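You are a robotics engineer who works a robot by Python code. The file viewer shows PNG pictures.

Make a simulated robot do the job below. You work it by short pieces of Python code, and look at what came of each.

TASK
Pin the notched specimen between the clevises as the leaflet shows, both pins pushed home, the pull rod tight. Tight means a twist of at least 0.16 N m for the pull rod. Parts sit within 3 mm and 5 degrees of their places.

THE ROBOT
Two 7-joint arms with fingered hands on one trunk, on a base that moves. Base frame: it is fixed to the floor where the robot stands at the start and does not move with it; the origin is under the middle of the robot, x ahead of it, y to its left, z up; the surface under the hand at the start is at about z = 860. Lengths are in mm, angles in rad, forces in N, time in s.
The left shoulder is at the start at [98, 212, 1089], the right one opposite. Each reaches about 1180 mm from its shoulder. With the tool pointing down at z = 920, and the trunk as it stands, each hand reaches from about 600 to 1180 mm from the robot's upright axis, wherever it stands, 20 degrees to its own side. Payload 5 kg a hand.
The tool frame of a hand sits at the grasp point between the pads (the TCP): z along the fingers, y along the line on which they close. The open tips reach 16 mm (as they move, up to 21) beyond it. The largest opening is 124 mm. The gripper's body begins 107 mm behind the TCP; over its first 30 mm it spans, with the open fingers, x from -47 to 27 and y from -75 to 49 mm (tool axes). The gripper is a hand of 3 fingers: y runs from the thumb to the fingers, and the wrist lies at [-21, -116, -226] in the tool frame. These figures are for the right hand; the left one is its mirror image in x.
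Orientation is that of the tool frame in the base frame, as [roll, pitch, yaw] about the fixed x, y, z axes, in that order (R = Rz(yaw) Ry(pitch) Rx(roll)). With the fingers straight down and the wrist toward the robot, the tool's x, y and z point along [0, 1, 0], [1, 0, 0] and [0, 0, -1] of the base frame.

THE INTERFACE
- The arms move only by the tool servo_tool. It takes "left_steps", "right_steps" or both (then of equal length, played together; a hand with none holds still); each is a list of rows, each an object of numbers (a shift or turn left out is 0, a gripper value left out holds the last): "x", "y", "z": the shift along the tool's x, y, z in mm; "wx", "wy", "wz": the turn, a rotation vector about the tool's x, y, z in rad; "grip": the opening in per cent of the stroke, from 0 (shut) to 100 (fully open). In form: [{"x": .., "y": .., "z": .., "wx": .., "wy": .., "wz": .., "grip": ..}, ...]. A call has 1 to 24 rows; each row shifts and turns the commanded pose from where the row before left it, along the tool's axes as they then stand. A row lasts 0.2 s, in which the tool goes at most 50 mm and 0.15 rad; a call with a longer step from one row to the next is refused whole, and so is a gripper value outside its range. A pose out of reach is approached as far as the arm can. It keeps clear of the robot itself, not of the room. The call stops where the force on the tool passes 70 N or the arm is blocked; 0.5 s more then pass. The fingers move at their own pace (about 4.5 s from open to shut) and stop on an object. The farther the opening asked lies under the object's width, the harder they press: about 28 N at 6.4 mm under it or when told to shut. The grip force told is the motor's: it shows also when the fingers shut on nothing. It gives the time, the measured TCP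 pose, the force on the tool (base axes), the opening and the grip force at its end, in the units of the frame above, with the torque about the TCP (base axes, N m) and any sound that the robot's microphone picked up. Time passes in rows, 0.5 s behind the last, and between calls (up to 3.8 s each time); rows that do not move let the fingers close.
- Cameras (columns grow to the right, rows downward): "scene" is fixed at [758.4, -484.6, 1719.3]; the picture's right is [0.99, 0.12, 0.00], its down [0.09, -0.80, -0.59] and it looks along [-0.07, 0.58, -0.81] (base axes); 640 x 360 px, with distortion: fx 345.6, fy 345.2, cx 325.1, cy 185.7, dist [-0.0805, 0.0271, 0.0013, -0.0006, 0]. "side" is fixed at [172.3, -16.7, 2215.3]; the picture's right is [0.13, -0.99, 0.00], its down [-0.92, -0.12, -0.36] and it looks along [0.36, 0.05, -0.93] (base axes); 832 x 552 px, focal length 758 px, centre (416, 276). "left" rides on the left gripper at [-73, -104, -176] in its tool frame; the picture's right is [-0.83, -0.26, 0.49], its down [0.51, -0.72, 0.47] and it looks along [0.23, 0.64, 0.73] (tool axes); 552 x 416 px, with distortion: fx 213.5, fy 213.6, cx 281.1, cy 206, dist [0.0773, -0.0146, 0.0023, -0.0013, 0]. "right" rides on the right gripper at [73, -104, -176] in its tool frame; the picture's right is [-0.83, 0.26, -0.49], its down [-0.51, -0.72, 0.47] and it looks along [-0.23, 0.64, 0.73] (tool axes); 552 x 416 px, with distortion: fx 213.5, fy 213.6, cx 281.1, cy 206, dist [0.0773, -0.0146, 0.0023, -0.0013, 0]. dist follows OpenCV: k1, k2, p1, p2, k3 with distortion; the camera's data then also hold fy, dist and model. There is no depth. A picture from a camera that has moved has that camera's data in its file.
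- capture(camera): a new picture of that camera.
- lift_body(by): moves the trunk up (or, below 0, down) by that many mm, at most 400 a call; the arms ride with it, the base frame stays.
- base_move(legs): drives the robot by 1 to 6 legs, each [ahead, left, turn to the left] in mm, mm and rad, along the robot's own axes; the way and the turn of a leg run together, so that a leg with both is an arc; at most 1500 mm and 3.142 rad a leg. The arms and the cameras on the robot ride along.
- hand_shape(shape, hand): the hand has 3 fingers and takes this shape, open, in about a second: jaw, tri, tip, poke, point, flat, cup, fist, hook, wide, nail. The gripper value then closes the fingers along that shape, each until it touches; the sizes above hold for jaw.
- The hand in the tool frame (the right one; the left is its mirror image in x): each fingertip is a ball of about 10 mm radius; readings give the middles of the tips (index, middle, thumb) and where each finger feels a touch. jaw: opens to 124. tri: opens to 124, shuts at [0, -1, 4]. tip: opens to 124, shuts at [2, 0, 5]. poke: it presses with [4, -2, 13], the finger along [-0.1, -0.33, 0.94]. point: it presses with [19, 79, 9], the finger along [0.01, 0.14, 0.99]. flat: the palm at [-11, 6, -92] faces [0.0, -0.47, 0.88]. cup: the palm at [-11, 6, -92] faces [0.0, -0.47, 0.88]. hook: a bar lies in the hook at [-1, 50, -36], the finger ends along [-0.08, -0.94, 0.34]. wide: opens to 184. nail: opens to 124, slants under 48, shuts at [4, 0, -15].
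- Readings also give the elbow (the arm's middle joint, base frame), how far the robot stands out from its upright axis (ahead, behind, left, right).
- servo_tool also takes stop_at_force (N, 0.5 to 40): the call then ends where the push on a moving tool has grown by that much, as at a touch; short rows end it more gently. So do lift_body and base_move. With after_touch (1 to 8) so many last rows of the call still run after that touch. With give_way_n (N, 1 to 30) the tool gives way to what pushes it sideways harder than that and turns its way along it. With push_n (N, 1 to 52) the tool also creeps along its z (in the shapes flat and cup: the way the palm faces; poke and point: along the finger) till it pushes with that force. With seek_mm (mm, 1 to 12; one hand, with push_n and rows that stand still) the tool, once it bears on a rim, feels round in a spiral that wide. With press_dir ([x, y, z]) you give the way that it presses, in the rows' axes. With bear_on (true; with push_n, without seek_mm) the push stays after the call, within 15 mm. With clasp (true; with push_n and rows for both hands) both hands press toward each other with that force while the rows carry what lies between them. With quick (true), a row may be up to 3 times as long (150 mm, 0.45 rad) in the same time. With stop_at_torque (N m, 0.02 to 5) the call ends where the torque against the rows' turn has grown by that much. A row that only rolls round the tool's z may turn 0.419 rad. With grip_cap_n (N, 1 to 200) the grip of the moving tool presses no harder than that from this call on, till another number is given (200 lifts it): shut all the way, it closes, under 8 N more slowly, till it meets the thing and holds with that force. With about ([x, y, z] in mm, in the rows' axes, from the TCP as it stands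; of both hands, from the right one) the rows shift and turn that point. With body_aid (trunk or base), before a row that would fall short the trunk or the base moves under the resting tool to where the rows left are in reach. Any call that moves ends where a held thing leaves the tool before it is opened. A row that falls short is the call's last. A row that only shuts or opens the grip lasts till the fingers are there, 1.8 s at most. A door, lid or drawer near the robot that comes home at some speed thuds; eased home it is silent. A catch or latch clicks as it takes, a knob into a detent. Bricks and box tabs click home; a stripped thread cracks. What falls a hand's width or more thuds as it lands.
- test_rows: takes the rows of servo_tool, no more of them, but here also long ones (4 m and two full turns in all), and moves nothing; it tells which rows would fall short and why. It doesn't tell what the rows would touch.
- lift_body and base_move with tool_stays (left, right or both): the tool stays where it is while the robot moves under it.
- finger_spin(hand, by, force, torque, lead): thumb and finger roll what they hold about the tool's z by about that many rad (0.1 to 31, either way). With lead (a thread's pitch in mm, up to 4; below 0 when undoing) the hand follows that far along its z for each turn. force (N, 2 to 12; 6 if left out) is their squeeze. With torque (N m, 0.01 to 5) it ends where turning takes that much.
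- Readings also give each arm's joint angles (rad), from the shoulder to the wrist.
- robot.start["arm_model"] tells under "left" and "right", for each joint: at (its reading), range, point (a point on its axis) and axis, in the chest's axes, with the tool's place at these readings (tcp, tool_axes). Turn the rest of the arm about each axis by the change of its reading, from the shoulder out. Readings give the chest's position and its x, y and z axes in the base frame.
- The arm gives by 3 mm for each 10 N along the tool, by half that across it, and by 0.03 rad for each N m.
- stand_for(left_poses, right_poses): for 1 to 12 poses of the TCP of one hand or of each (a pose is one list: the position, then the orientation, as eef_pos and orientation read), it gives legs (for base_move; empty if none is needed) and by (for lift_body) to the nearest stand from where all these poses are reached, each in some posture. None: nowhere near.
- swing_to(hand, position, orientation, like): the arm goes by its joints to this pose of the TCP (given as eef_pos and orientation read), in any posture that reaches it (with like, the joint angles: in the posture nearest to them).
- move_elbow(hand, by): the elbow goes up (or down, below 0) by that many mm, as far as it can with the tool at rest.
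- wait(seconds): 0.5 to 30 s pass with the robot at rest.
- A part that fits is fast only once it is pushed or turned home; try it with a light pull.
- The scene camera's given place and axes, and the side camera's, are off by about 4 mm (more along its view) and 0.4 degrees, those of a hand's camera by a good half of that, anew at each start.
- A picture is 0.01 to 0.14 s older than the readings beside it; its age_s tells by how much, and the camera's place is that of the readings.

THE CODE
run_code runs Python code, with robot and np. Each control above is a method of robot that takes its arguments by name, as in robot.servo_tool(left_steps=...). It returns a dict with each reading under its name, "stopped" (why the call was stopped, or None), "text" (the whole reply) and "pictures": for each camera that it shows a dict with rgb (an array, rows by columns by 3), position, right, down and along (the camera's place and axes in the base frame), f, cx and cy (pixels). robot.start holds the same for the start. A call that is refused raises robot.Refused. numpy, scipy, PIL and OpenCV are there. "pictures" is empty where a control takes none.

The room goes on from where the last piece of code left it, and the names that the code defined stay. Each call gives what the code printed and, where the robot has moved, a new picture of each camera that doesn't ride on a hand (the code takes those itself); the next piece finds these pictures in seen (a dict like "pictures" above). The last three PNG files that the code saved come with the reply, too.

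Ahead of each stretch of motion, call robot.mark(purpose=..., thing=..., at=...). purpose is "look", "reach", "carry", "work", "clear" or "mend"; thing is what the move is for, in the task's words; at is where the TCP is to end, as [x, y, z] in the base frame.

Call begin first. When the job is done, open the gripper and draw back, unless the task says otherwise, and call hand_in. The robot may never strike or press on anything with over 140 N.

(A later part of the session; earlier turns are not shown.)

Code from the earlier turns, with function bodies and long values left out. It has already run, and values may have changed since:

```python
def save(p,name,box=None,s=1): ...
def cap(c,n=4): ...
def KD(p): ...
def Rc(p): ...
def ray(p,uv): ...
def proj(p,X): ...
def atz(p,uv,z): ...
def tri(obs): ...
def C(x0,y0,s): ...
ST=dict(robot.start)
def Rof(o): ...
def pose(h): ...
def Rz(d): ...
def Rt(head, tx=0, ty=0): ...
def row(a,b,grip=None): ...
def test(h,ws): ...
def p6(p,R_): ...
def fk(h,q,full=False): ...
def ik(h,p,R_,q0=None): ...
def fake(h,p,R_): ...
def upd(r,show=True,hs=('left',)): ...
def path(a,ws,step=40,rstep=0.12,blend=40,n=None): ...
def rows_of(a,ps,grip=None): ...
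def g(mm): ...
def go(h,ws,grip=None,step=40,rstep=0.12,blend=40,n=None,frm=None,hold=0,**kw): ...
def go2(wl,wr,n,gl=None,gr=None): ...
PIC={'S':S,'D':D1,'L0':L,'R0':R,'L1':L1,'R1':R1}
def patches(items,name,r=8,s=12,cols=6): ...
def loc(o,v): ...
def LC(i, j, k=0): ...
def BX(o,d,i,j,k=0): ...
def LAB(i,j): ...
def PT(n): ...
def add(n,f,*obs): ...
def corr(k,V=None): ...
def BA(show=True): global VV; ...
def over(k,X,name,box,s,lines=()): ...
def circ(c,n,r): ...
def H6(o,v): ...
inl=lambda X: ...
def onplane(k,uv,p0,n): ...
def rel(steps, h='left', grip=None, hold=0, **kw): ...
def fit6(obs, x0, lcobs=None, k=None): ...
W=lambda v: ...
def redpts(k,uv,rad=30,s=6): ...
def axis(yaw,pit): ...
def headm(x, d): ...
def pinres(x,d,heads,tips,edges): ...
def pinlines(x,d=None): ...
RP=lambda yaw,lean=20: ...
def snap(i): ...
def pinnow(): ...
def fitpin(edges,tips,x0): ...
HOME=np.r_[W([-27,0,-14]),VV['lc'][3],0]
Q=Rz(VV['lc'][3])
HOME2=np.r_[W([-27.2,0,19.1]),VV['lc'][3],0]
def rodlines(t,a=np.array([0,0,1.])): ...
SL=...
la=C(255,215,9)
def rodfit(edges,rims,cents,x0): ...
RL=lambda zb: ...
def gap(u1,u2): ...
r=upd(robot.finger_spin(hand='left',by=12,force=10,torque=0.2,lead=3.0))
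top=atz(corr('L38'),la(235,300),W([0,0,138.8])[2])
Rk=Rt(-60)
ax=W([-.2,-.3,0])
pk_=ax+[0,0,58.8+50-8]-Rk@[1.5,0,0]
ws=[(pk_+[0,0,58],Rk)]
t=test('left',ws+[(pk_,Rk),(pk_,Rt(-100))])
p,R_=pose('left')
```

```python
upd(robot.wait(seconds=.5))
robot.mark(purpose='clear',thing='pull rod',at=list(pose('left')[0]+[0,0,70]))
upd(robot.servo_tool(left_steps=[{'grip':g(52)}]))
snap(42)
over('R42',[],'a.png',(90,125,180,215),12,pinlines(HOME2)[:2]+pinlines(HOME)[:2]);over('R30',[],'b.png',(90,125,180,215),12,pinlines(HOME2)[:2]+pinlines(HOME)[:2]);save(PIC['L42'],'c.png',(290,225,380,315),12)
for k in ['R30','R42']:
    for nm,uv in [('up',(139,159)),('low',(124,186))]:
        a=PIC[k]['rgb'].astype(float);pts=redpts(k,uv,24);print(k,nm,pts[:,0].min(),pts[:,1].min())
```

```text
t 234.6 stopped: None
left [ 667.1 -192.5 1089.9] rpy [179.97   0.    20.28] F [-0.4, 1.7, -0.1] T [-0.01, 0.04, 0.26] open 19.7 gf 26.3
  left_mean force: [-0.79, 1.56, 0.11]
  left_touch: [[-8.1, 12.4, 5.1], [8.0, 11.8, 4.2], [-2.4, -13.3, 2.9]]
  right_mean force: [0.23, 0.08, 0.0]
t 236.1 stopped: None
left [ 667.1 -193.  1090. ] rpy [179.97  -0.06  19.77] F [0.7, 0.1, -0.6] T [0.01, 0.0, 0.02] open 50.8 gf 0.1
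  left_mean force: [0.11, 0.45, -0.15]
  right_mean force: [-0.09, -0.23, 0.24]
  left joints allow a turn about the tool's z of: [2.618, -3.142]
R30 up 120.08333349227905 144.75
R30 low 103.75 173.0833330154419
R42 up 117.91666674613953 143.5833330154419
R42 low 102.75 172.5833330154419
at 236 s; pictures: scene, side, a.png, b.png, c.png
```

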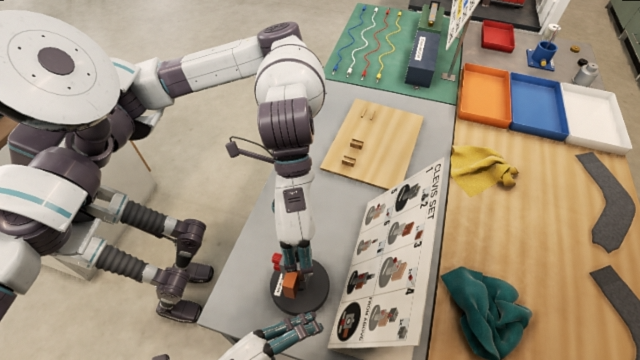

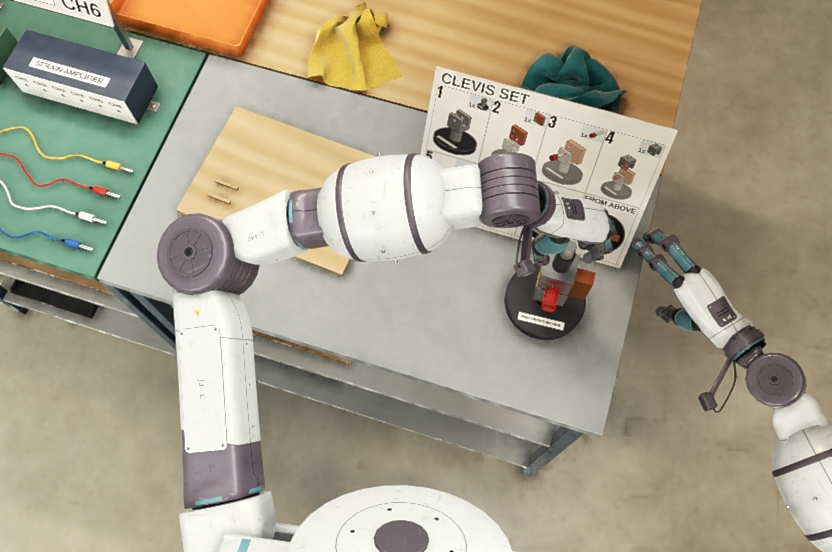

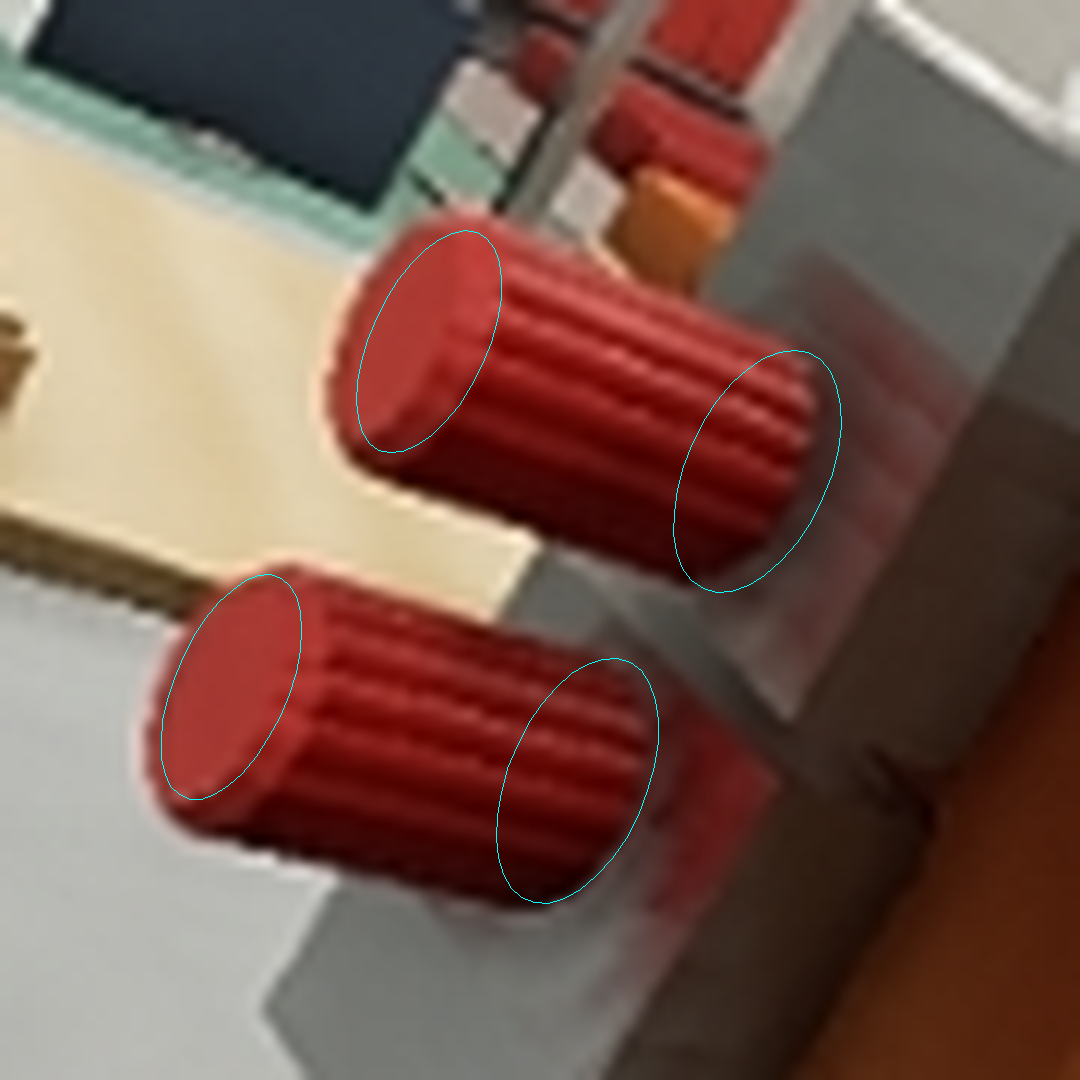

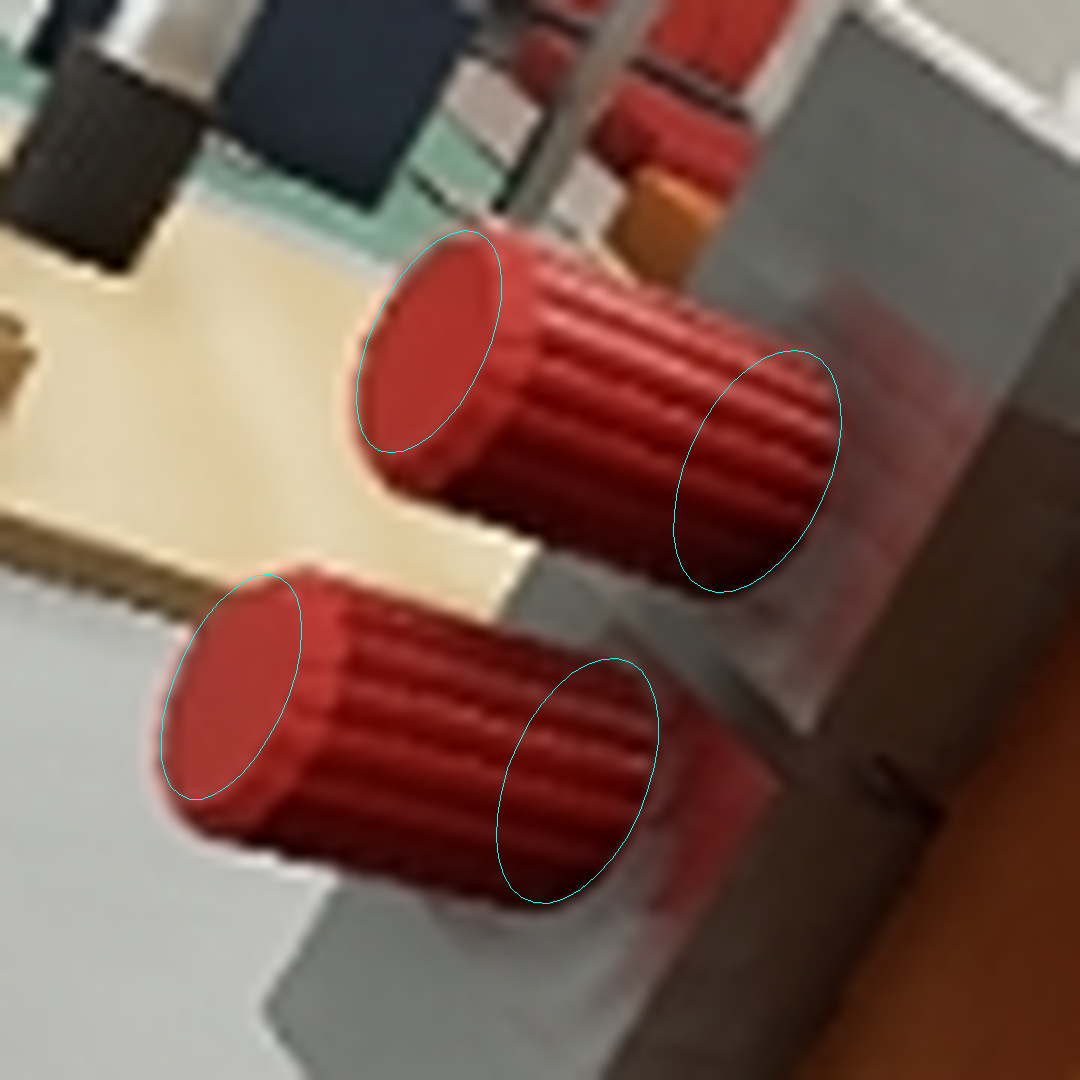

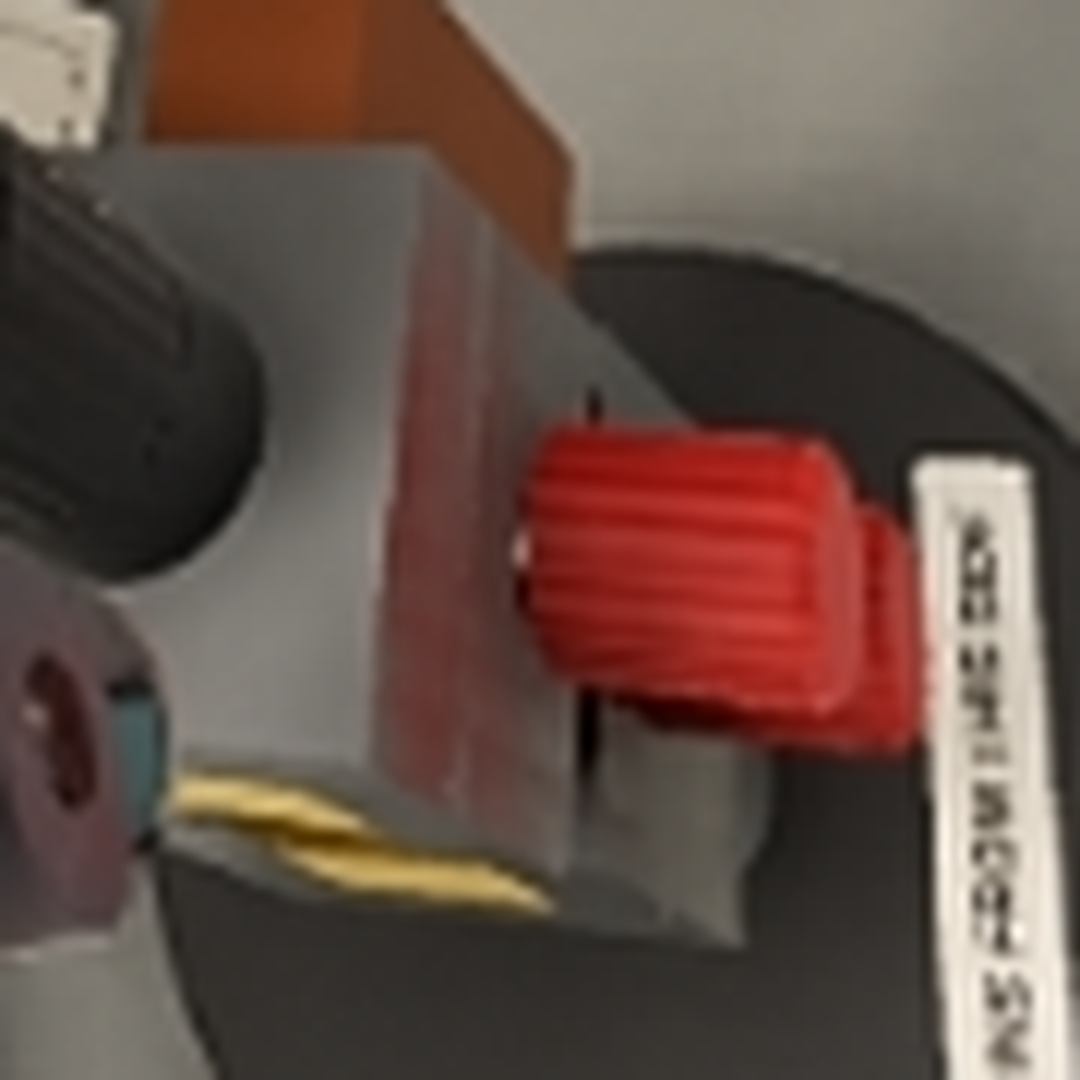

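```python
p,R_=pose('left');Rq=RP(VV['lc'][3]+10,42)
tipc=np.array([-4.7,.5,6]);pq=W([-53.3-7.5-14,0,19.1])-Rq@tipc
w0=[(p+[0,0,58],R_),(p+Q@[-30,0,72],RP(VV['lc'][3]+22,10))]
ws=[(pq+Q@[-8,0,95],Rq),(pq,Rq)]
t=test('left',w0+ws+[(pq+Q@[16,0,0],Rq),(pq+Q@[6,0,-33],Rq),(pq+Q@[16,0,-33],Rq)])
if 'every row' in t['text']:
    go('left',w0,step=26,blend=15)
    robot.mark(purpose='reach',thing='upper pin',at=list(pq))
    upd(robot.hand_shape(shape='poke',hand='left'));print(ST['left_fingertips'])
    go('left',ws,step=28,blend=40,hold=1);print(ST['left_fingertips'])
    snap(43);p,R_=pose('left');T=[p+R_@f for f in ST['left_fingertips']];print([inl(t) for t in T])
    over('R43',T,'a.png',(30,80,200,220),7,[[W([-53,0,19.1]),W([-80,0,19.1])]]);over('L43',T,'b.png',(220,170,380,330),6,[[W([-53,0,19.1]),W([-80,0,19.1])]])
```

```text
every row is in reach
left fingertips at the last pose, as now bent (base frame): [[605.0, -222.0, 974.0], [623.0, -220.0, 991.0], [609.0, -149.0, 983.0]]
t 237.6 stopped: None
left [ 639.2 -189.  1163.9] rpy [-180.02  -10.03   15.07] F [0.4, -0.3, 0.3] T [-0.02, -0.03, 0.04] open 51.1 gf 0.1
  left joints allow a turn about the tool's z of: [2.269, -2.443]
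  err [1.87 0.28 1.9 ] [-0.02 -0.03  0.2 ]
t 239.2 stopped: None
left [ 639.5 -188.6 1163.9] rpy [-180.02   -9.91   15.07] F [0.2, -0.2, -0.1] T [-0.01, -0.02, -0.01] open 0.0 gf 0.0
[[-3.4, 7.1, 6.0], [12.1, -4.4, -49.7], [-14.5, -0.4, -43.9]]
t 241.6 stopped: None
left [ 590.4 -184.7 1017.8] rpy [179.79 -41.94   2.81] F [0.3, 0.7, 0.0] T [0.0, 0.01, 0.0] open 0.0 gf 0.0
  left joints allow a turn about the tool's z of: [3.665, -1.222]
  err [-1.64 -1.06  0.11] [-0.16  0.05 -0.2 ]
[[-5.0, 0.3, 4.1], [12.6, -4.4, -56.7], [-8.4, -5.2, -50.5]]
[array([-77.81,  -1.33,  20.43]), array([-105.78,   -1.24,   77.4 ]), array([-117.21,   -2.45,   58.75])]
at 242 s; pictures: scene, side, a.png, b.png
```

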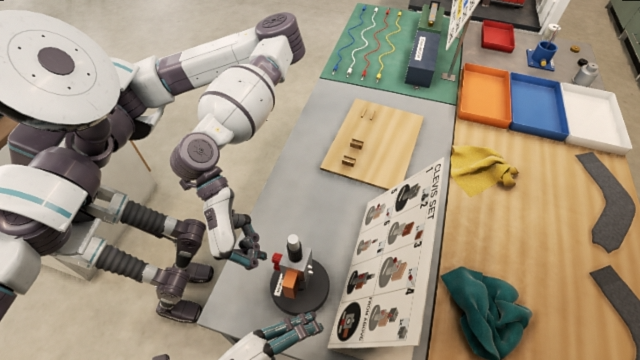

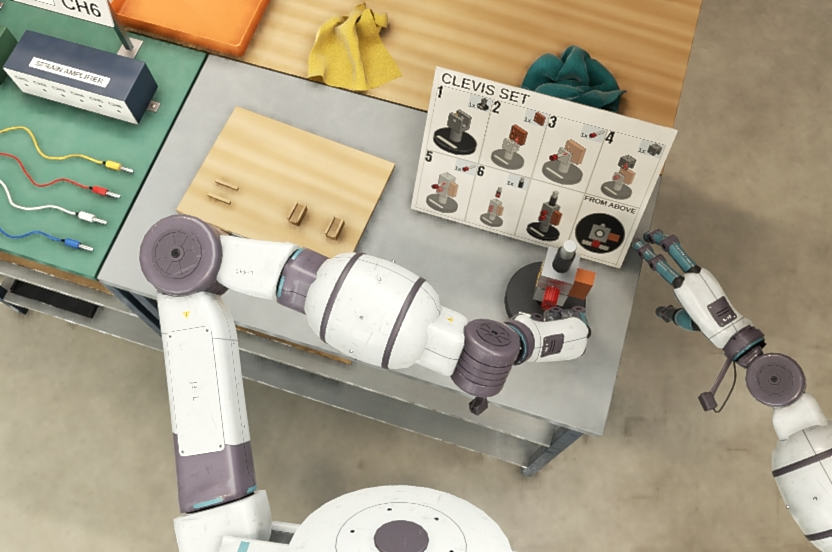

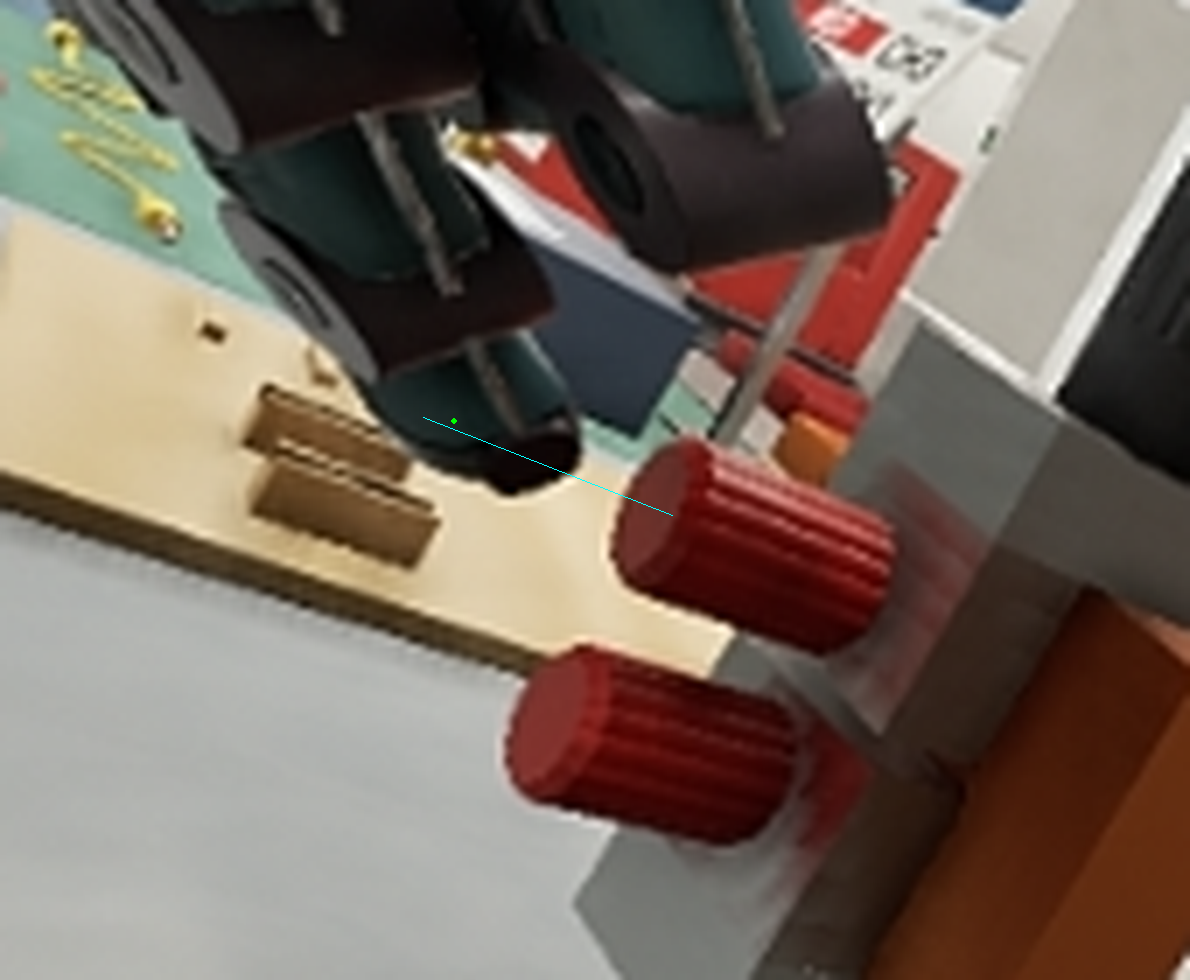

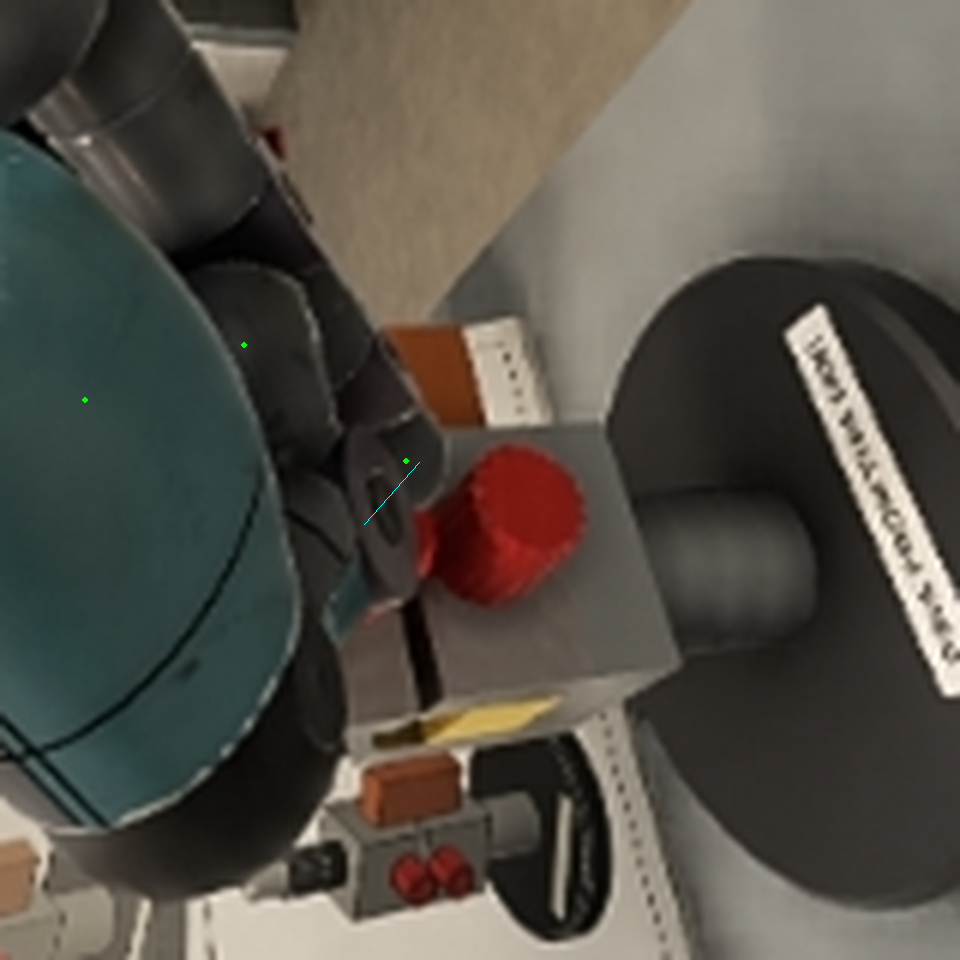

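```python
robot.mark(purpose='work',thing='upper pin',at=list(pose('left')[0]+Q@[16,1,-1]))
rel([(3,.7,-.5),(3,.7,-.5),(3,0,0)]+[(1.2,0,0)]*12,stop_at_force=6)
snap(44);over('R44',[],'a.png',(80,115,190,215),10,pinlines(HOME2)[:2]+pinlines(HOME)[:2])
```

```text
t 243.9 stopped: stopped in row 9 (left hand): the force on the tool changed by as much as was asked; the commanded pose now lies on the row's line, as far along as the tool got
left [ 602.  -184.1 1017.1] rpy [179.91 -41.88   2.64] F [-2.1, 1.1, -0.5] T [0.03, 0.0, -0.04] open 0.0 gf 0.0
  left_touch: [[2.9, 4.4, 13.7], -, -]
  left joints allow a turn about the tool's z of: [3.491, -1.222]
  stopped in row 9 (left hand): the force on the tool changed by as much as was asked; the commanded pose now lies on the row's line, as far along as the tool got
  local [-65.46   1.18  26.12] moved [11.44  2.04 -0.7 ] Floc [-2.22  0.83 -0.5 ]
at 244 s; pictures: scene, side, a.png
```

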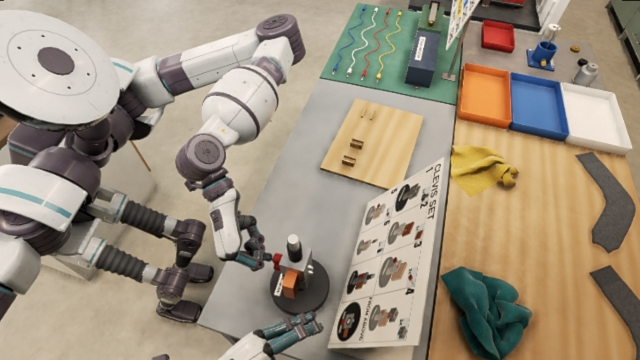

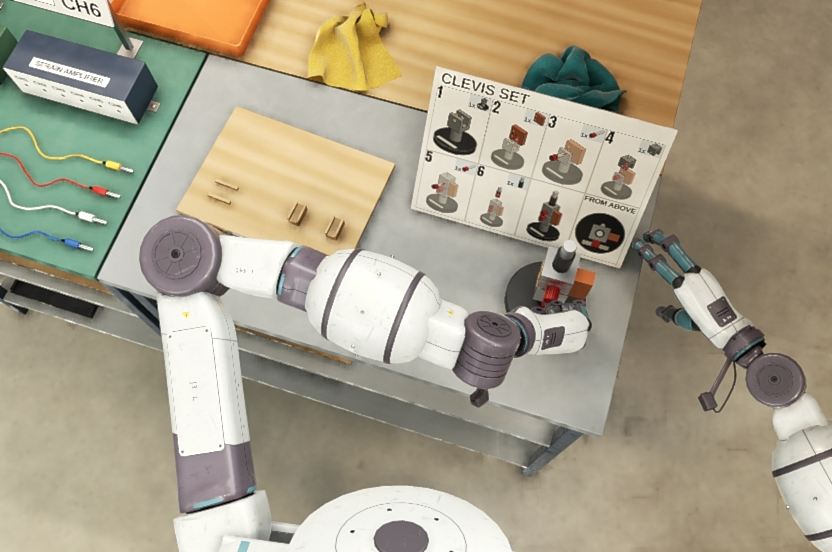

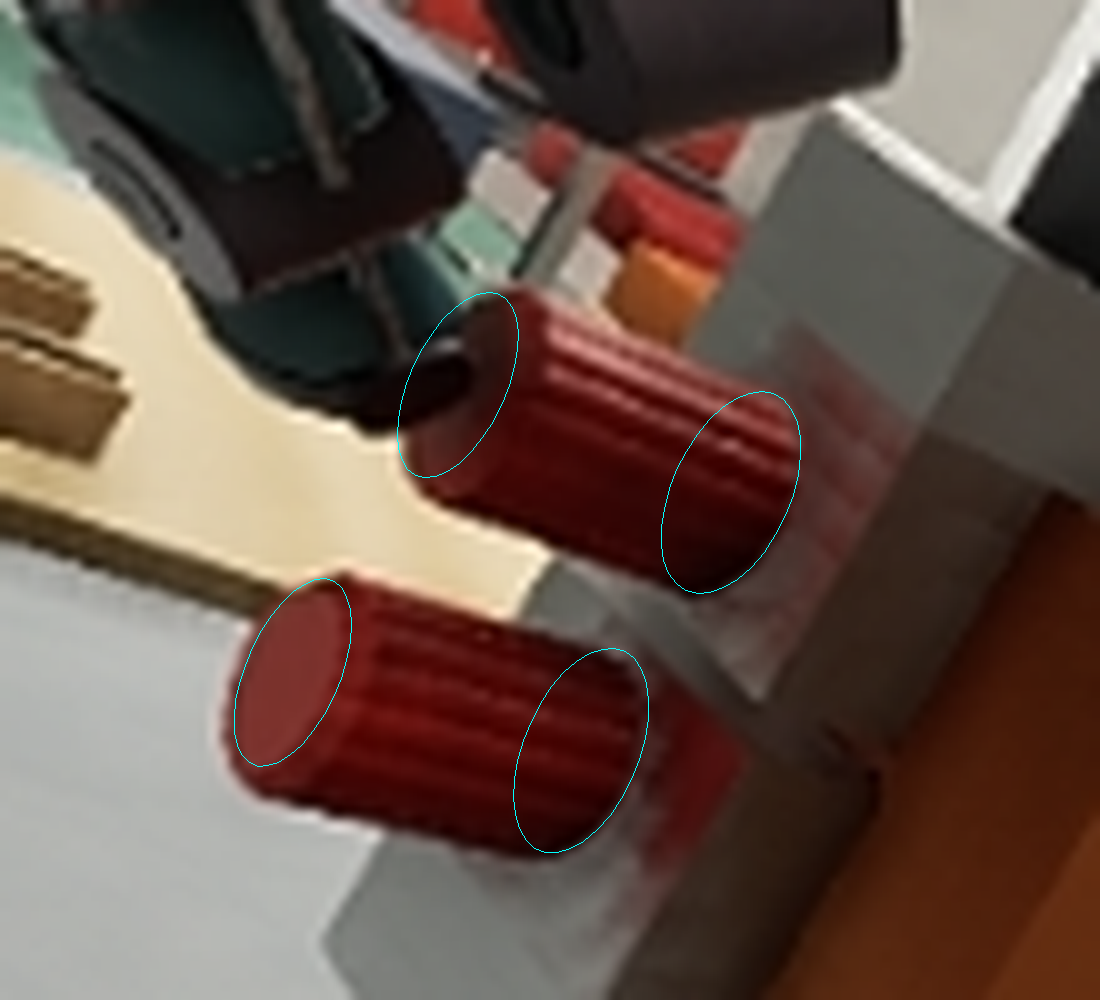

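```python
robot.mark(purpose='work',thing='lower pin',at=list(pose('left')[0]+[0,0,-33]))
rel([(-5,0,0),(-3,0,-4),(-1,0,-8),(0,0,-9),(0,0,-8),(2,0,-4),(2.5,0,0)]+[(1.2,0,0)]*10,stop_at_force=6)
snap(45);over('R45',[],'a.png',(80,115,190,215),10,pinlines(HOME2)[:2]+pinlines(HOME)[:2])
```

```text
t 247.9 stopped: stopped in row 15 (left hand): the force on the tool changed by as much as was asked; the commanded pose now lies on the row's line, as far along as the tool got
left [ 602.5 -184.8  983.6] rpy [179.91 -41.88   2.64] F [-3.2, 0.6, 0.3] T [0.02, 0.02, 0.03] open 0.0 gf 0.0
  left_touch: [[2.8, 3.9, 13.3], -, -]
  left joints allow a turn about the tool's z of: [3.665, -1.222]
  stopped in row 15 (left hand): the force on the tool changed by as much as was asked; the commanded pose now lies on the row's line, as far along as the tool got
  local [-64.88   0.55  -7.38] moved [  0.58  -0.63 -33.5 ] Floc [-3.25  0.2   0.3 ]
at 248 s; pictures: scene, side, a.png
```

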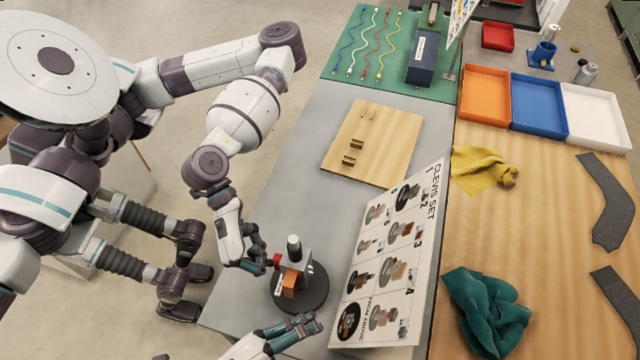

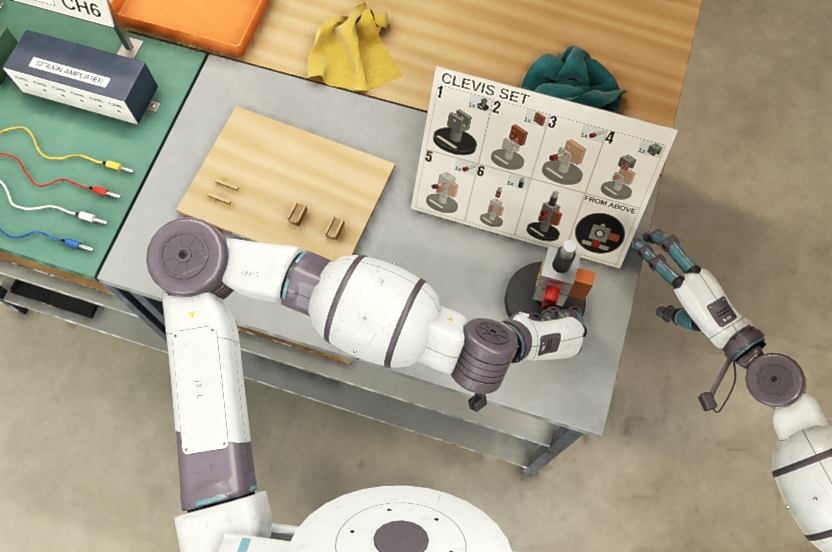

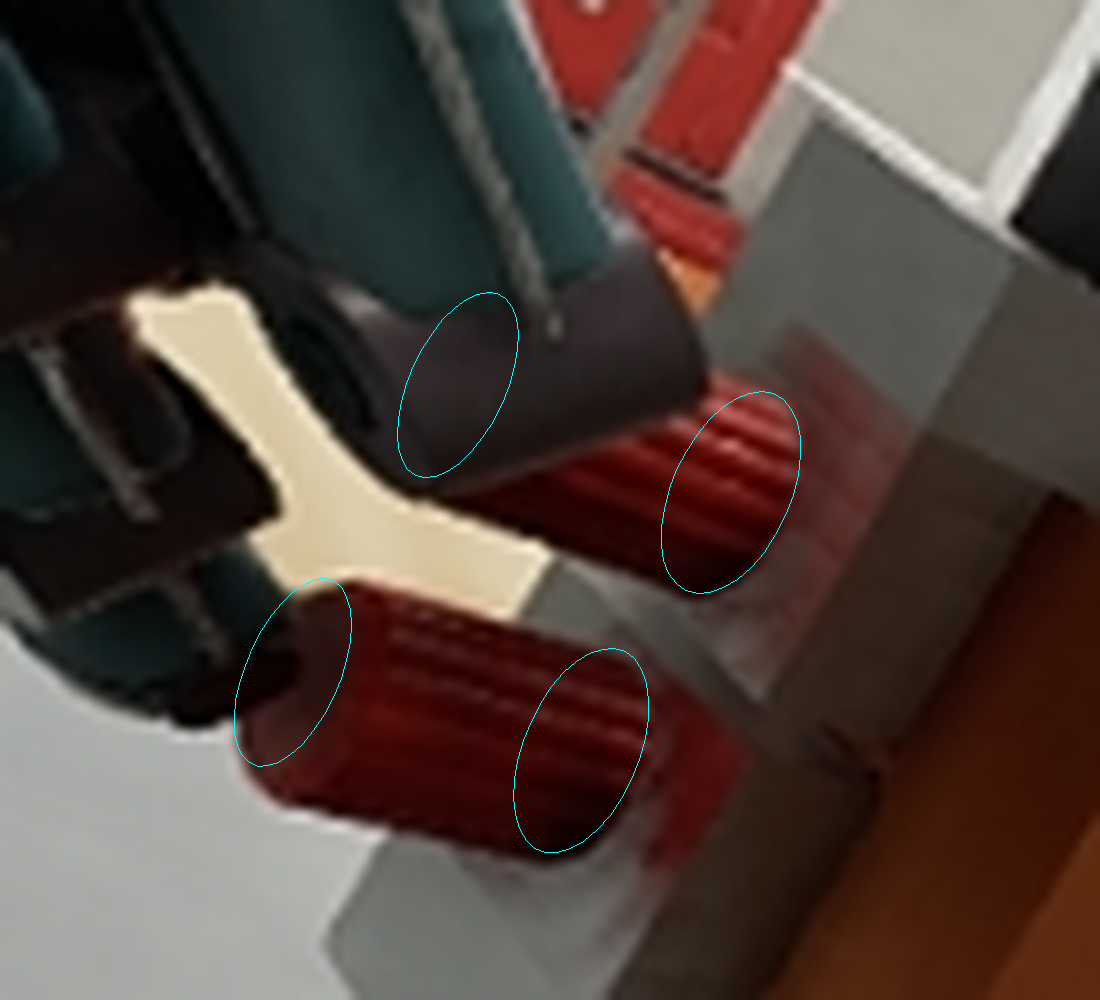

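```python
p,R_=pose('left');end=np.array([590,20,1085.])
robot.mark(purpose='clear',thing='lower pin',at=list(end))
ws=[(p+Q@[-35,0,8],R_),(end,RP(15,22))]
t=test('left',ws)
if 'every row' in t['text']:
    go('left',ws,step=30,blend=16)
    upd(robot.hand_shape(shape='jaw',hand='left'))
snap(46)
def boxl(x0,x1,y0,y1,z0,z1): return [[W([x0,y1,z0]),W([x0,y0,z0]),W([x1,y0,z0]),W([x1,y0,z1]),W([x0,y0,z1]),W([x0,y1,z1]),W([x0,y1,z0])],[W([x0,y0,z0]),W([x0,y0,z1])]]
over('R46',[],'a.png',(85,65,265,250),6,pinlines(HOME2)[:2]+pinlines(HOME)[:2]+RL(58.8)+boxl(-27,27,-27,27,4.8,58.8)+boxl(-12,12,-60,-27,-33.6,38.4))
save(PIC['D46'],'b.png',(495,185,635,345),6);save(PIC['S46'],'c.png',(260,225,340,320),10)
```

```text
every row is in reach
left fingertips at the last pose, as now bent (base frame): [[588.0, 19.0, 1079.0], [580.0, 22.0, 1143.0], [564.0, 18.0, 1128.0]]
t 250.5 stopped: None
left [ 591.7   21.  1084.7] rpy [179.85 -22.23  15.13] F [1.0, -1.2, 0.1] T [-0.02, 0.03, -0.04] open 0.0 gf 0.0
  left joints allow a turn about the tool's z of: [3.316, -2.443]
  err [ 1.7  1.  -0.3] [-0.07 -0.26  0.07]
t 251.4 stopped: None
left [ 589.6   19.7 1085.1] rpy [-179.97  -22.35   15.18] F [-0.3, 0.2, 0.2] T [0.02, -0.01, 0.01] open 114.4 gf 0.1
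at 253 s; pictures: scene, side, a.png, b.png, c.png
```

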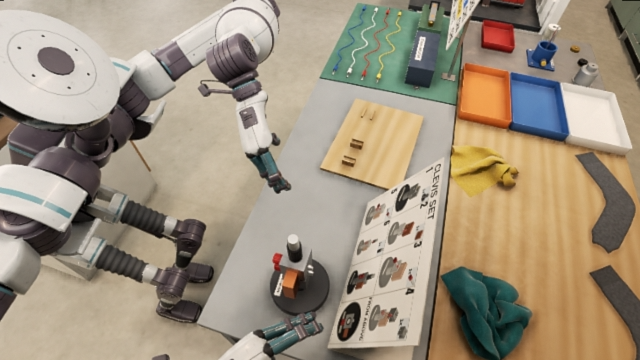

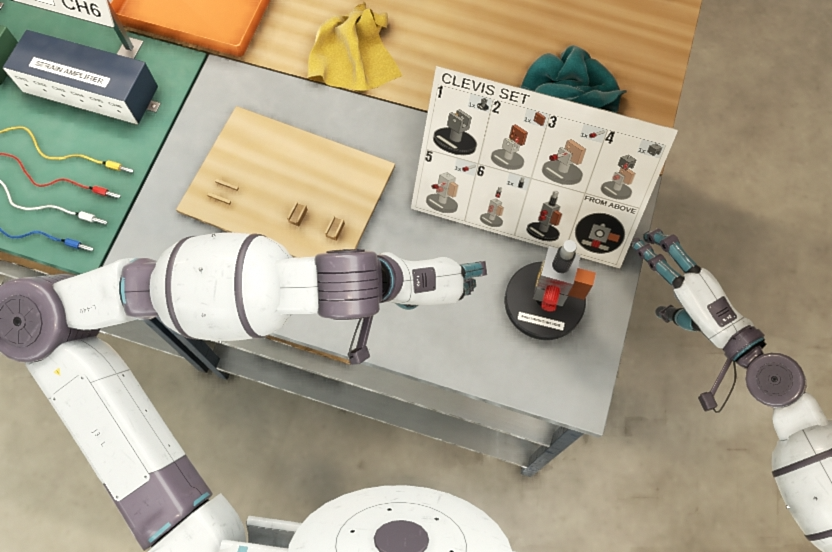

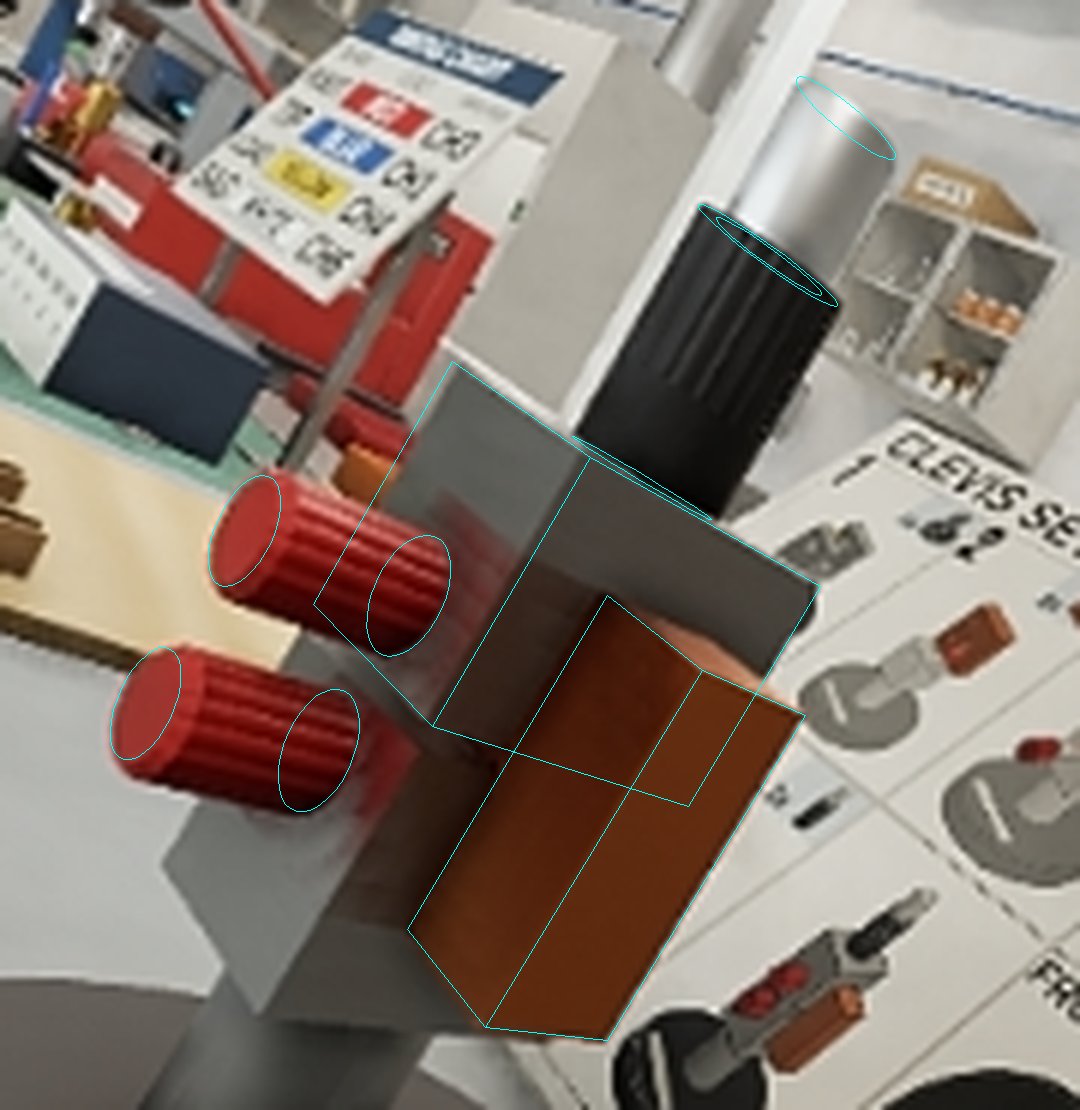

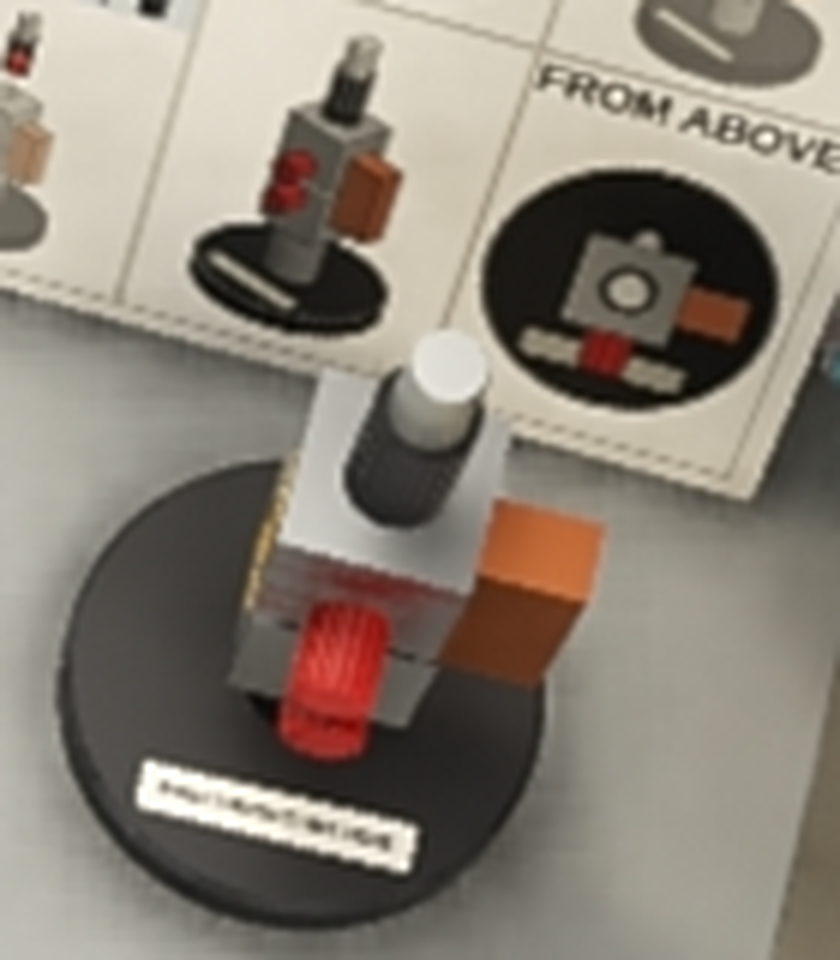

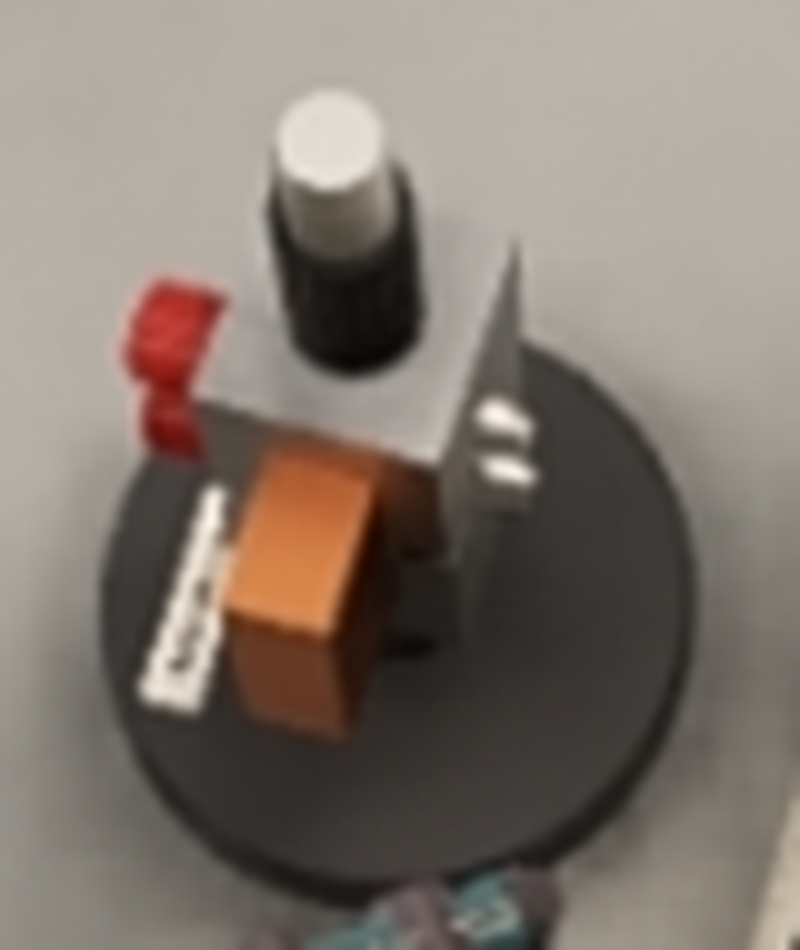

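Request:
hand_in()

```text
Handed in.
```

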